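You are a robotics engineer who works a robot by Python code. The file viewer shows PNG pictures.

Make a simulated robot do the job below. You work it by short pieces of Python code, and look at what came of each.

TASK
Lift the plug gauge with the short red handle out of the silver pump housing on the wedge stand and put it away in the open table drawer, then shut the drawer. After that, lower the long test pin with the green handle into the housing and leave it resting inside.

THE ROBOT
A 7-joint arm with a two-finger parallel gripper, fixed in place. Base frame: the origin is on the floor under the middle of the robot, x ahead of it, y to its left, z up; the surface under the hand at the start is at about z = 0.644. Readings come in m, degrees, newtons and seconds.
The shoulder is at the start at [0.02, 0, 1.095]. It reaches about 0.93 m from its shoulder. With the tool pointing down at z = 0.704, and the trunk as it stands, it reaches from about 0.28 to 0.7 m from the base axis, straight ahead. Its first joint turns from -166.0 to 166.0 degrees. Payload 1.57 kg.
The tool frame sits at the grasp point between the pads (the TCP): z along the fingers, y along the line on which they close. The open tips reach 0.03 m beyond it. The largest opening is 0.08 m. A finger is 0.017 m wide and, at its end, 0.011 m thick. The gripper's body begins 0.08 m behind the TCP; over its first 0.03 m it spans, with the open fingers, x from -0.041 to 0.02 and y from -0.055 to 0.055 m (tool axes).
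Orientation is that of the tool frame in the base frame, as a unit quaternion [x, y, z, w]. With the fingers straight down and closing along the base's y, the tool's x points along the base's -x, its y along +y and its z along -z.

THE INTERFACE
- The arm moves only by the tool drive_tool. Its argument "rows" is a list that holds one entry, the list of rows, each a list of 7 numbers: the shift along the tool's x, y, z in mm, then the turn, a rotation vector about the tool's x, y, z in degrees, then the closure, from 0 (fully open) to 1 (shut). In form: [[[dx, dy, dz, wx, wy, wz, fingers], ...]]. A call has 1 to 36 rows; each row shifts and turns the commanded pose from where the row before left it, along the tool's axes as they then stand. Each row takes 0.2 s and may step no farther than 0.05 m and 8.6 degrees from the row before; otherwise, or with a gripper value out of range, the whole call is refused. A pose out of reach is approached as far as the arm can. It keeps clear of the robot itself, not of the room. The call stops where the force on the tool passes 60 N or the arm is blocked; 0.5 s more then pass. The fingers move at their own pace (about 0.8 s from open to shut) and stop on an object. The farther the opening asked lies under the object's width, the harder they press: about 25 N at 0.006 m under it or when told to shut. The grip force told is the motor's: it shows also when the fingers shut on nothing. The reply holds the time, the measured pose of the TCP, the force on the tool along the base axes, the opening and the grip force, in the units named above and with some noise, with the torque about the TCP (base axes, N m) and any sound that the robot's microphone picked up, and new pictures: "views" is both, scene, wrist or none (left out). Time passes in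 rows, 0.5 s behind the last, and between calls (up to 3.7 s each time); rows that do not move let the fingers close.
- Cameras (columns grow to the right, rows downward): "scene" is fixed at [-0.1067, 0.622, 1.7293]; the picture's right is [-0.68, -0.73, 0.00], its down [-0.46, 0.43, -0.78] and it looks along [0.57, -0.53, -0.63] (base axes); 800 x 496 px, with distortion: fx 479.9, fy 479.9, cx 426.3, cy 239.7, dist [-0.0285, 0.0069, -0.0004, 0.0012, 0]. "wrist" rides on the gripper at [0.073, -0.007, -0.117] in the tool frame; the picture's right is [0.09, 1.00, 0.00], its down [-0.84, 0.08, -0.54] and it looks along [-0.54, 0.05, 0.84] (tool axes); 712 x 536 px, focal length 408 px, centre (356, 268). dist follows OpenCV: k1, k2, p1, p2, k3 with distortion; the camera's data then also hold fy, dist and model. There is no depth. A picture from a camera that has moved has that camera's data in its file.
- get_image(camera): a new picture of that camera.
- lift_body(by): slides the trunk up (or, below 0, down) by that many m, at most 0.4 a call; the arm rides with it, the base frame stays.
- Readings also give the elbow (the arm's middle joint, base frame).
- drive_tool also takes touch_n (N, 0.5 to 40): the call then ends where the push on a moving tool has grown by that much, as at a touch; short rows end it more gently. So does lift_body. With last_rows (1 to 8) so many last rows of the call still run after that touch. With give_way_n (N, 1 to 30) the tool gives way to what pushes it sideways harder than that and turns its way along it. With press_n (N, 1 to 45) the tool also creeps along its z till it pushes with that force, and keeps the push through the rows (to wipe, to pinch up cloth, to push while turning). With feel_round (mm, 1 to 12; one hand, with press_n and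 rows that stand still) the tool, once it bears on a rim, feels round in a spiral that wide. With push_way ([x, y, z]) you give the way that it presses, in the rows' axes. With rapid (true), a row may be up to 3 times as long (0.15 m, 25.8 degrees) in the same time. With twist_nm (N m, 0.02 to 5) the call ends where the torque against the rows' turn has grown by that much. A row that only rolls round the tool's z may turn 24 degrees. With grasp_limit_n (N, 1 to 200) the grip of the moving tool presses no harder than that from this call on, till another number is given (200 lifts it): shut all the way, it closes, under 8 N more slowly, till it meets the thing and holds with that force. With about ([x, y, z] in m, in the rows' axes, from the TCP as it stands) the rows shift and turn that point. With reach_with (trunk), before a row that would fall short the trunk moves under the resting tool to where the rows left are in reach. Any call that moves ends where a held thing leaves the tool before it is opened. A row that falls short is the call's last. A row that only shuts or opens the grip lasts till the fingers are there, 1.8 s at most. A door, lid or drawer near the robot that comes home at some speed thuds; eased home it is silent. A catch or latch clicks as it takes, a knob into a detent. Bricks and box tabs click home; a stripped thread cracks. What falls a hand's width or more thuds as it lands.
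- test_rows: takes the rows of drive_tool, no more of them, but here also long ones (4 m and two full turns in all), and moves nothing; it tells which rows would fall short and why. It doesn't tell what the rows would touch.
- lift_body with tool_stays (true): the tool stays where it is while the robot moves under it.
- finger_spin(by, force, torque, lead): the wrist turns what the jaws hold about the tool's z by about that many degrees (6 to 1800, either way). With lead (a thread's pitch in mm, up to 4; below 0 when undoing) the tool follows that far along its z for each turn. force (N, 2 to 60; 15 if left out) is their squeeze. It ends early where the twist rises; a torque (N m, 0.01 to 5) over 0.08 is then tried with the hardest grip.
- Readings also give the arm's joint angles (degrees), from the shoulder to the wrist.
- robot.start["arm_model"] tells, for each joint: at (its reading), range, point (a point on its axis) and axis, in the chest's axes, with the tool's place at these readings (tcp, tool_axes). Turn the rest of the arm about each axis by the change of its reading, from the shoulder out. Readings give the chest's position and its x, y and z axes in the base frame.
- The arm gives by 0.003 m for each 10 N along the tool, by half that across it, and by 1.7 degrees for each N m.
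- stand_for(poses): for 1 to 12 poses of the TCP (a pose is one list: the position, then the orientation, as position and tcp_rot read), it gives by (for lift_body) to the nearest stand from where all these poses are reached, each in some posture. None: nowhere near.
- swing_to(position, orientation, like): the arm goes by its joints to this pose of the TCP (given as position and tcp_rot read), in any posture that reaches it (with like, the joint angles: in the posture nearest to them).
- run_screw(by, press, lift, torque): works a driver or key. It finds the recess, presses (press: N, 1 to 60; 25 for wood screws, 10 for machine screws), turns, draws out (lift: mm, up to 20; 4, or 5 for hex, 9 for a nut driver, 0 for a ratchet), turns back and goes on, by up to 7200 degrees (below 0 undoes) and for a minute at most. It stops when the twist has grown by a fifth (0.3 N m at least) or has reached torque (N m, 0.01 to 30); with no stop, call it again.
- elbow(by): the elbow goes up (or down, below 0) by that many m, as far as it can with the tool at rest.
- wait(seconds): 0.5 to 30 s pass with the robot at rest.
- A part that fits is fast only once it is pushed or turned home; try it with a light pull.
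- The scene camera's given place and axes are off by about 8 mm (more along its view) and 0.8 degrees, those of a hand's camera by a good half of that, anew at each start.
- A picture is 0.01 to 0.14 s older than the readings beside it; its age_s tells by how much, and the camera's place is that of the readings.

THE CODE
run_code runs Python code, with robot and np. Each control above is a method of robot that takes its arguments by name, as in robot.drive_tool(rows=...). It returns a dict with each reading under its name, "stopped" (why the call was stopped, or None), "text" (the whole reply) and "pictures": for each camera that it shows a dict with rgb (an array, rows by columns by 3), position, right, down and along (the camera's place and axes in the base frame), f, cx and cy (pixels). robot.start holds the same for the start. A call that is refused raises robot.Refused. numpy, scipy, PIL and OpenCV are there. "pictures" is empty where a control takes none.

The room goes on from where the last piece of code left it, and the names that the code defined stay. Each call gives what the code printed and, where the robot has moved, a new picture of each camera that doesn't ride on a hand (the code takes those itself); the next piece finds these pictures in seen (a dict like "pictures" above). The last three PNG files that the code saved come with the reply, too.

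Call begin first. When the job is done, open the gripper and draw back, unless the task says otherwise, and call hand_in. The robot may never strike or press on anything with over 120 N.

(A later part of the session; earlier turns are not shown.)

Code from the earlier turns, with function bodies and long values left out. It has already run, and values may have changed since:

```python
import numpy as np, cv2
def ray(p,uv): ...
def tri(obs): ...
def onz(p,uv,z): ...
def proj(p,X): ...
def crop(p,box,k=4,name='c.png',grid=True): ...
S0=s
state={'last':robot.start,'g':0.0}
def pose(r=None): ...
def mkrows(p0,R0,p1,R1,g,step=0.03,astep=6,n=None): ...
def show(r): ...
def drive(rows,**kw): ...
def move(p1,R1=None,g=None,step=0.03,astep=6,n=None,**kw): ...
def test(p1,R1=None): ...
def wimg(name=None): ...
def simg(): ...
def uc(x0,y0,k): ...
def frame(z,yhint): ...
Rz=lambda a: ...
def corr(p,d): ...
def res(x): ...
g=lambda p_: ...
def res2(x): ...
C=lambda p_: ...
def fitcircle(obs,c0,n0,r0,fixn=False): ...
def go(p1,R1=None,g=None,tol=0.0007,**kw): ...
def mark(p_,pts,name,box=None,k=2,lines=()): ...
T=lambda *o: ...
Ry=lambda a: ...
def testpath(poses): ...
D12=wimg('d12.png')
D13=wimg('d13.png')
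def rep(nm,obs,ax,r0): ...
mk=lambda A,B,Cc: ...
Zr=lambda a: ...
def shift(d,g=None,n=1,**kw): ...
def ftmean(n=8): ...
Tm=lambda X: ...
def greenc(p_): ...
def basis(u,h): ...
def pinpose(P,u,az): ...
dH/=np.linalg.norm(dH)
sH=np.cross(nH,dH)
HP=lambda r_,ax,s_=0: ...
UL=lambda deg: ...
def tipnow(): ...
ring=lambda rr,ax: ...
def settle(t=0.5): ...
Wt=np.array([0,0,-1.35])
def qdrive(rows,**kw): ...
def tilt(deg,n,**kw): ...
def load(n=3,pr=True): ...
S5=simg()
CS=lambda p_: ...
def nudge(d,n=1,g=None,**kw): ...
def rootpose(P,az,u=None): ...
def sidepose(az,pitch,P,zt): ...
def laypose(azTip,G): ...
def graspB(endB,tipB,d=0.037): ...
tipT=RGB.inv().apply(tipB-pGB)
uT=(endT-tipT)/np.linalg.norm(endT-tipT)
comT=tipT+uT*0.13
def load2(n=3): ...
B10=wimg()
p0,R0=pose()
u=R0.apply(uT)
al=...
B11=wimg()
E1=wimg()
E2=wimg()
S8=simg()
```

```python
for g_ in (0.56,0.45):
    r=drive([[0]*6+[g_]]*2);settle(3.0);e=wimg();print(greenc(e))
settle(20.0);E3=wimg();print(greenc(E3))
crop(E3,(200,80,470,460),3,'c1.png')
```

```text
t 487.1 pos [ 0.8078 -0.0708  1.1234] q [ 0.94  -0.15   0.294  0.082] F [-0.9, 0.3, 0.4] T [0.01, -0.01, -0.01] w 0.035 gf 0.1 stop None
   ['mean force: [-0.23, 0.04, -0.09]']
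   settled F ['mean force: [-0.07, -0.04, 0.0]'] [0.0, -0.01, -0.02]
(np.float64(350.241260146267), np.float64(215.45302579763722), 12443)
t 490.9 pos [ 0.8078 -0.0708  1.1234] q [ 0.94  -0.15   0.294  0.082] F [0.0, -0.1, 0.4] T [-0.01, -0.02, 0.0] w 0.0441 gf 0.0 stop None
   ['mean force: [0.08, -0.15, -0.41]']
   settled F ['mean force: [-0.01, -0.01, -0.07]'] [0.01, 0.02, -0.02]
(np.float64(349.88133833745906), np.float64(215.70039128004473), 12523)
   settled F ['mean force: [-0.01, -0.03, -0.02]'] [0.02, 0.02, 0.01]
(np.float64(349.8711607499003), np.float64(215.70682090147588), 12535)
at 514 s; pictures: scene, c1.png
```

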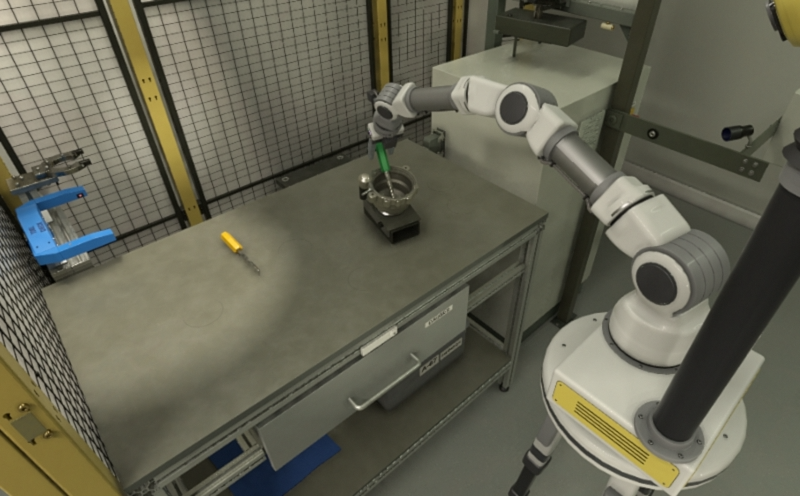

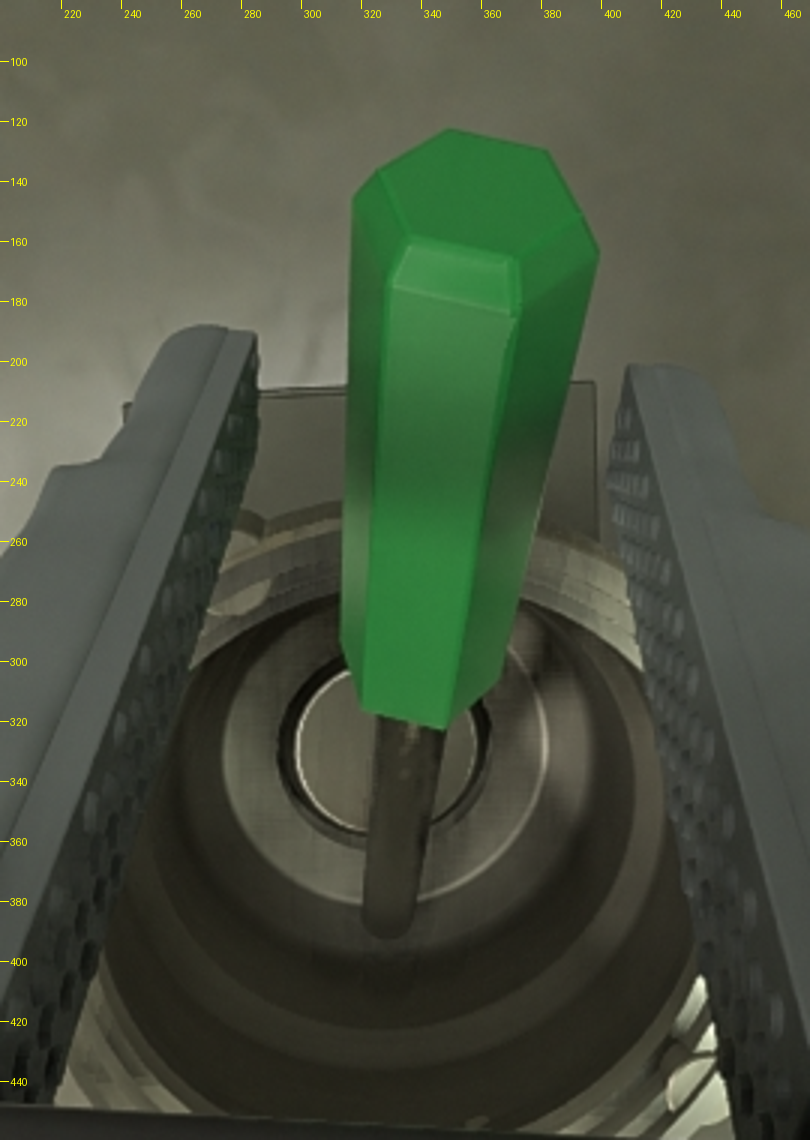

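```python
r=drive([[0]*6+[0.2]]*2)
r=drive([[0,0,-8,0,0,0,0.2]]*10,touch_n=4)
r=drive([[0,0,-15,0,0,0,0.0]]*4)
print(r['joint angles'],r['elbow'])
p0,R0=pose()
testpath([([0.55,0.05,1.30],R0)])
r=move([0.55,0.05,1.30],R0,g=0.0,step=0.02)
settle(10.0)
Z1=wimg('z1.png')
ims=[simg()['rgb'].astype(float) for i in range(4)]
Sm=dict(S5);Sm['rgb']=np.clip(np.mean(ims,0)*1.4,0,255).astype(np.uint8)
crop(Sm,(200,110,560,490),3,'c1.png')
g=lambda im,b:cv2.cvtColor(im,cv2.COLOR_RGB2GRAY).astype(np.float32)[b[1]:b[3],b[0]:b[2]]
print('wedge shift',cv2.phaseCorrelate(g(S0['rgb'],(355,198,425,248)),g(ims[0].astype(np.uint8),(355,198,425,248))))
print('yellow shift',cv2.phaseCorrelate(g(S0['rgb'],(210,222,270,282)),g(ims[0].astype(np.uint8),(210,222,270,282))))
print('drawer shift since shut',cv2.phaseCorrelate(g(S5['rgb'],(335,340,435,420)),g(ims[0].astype(np.uint8),(335,340,435,420))))
print('drawer front x from D13',T((D13,(400,60)),(D12,(430,103)))[0], 'handle root at push:',onz(C(D12),(430,103),0.70),onz(C(D13),(400,60),0.70))
```

```text
t 514.7 pos [ 0.8079 -0.0708  1.1234] q [ 0.94  -0.15   0.294  0.082] F [-0.6, 0.4, 0.1] T [-0.03, 0.01, -0.02] w 0.0641 gf 0.1 stop None
   ['mean force: [-0.11, -0.02, -0.08]']
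t 518.3 pos [ 0.7667 -0.0507  1.1878] q [ 0.94  -0.15   0.295  0.082] F [-0.2, 0.2, 0.1] T [-0.03, 0.04, 0.02] w 0.0641 gf 0.1 stop None
t 519.6 pos [ 0.7343 -0.037   1.2334] q [ 0.94  -0.15   0.295  0.082] F [0.6, -0.4, -0.2] T [-0.02, 0.02, 0.03] w 0.08 gf 0.0 stop None
[13.2, 44.1, 26.5, 69.4, -49.3, 45.3, -132.1] [0.2895, -0.0489, 1.4974]
to [0.55 0.05 1.3 ] ends at row 3
every row is in reach
t 522.3 pos [0.5487 0.0477 1.3027] q [ 0.94  -0.15   0.295  0.082] F [0.7, -0.4, -0.1] T [-0.01, -0.02, -0.03] w 0.08 gf 0.1 stop None
   settled F ['mean force: [-0.06, 0.06, -0.04]'] [-0.01, 0.02, 0.0]
wedge shift ((0.020814921771460604, -0.005694027723762929), 0.9694597209824456)
yellow shift ((-0.0009801025013125297, -0.03769789100515908), 0.9767884980307685)
drawer shift since shut ((-0.01951233763057303, -0.0011125592758745029), 0.9814538826942444)
drawer front x from D13 [0.495  0.2984 0.7086] handle root at push: [0.5101 0.3009 0.7   ] [0.5034 0.2999 0.7   ]
at 532 s; pictures: scene, z1.png, c1.png
```

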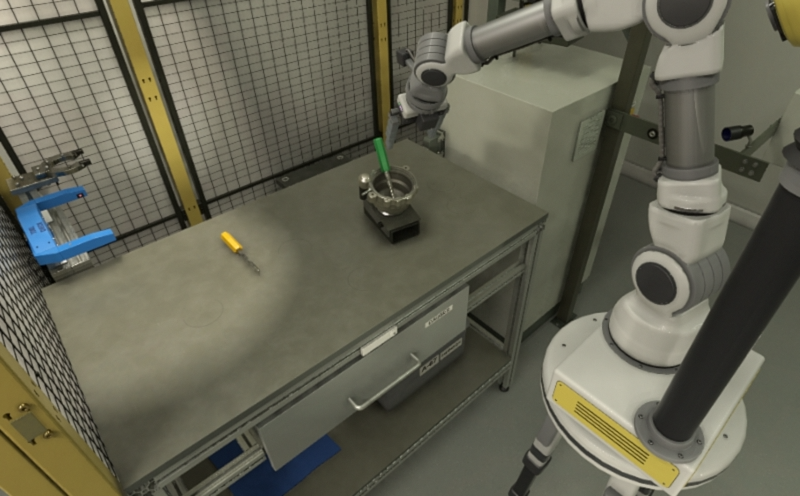

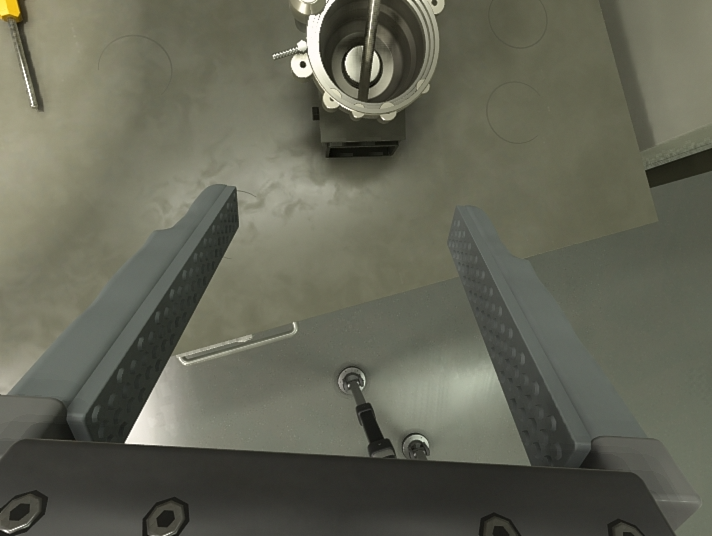

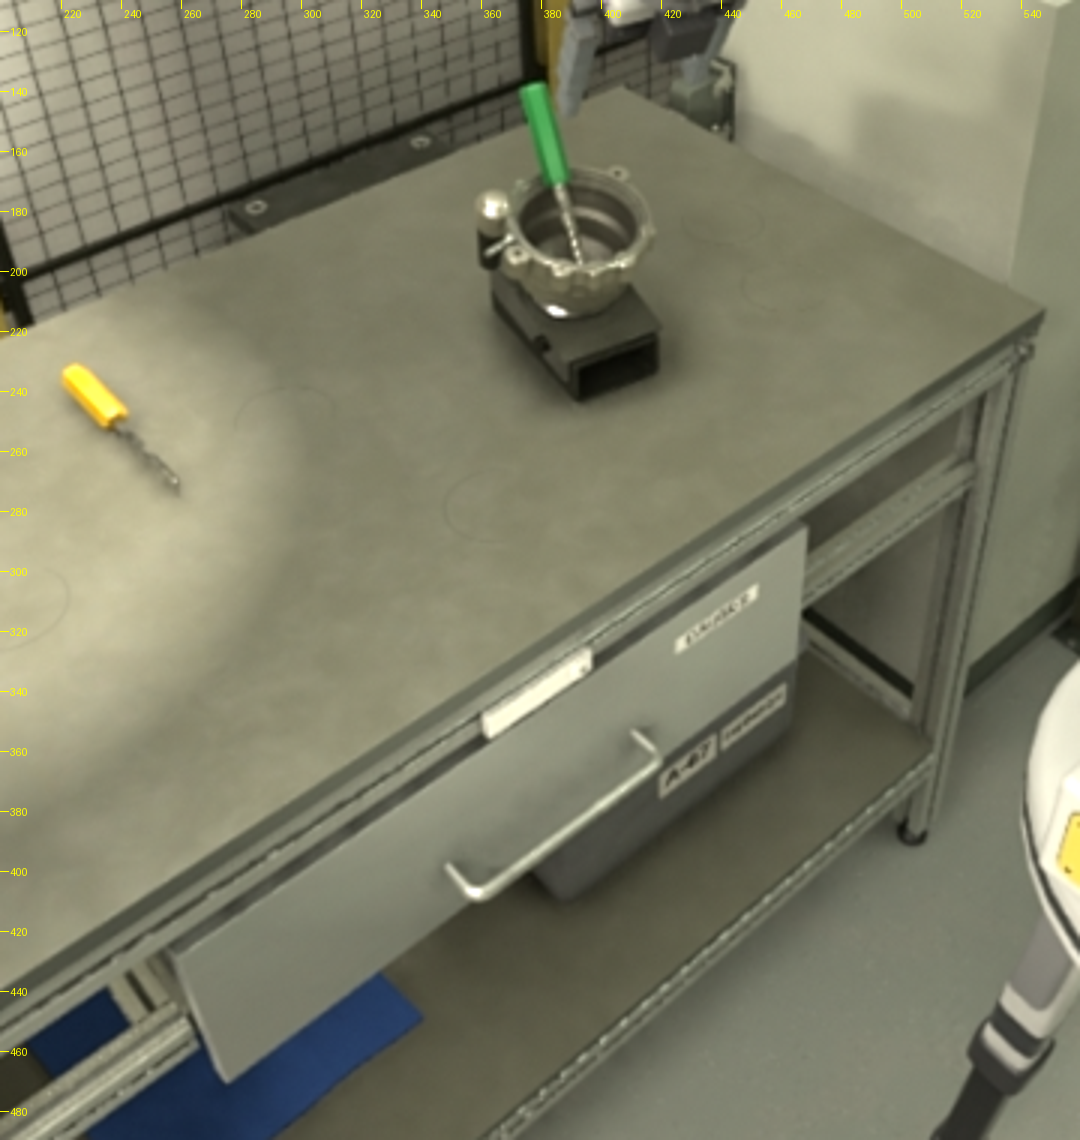

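Request:
hand_in()

```text
Handed in.
```

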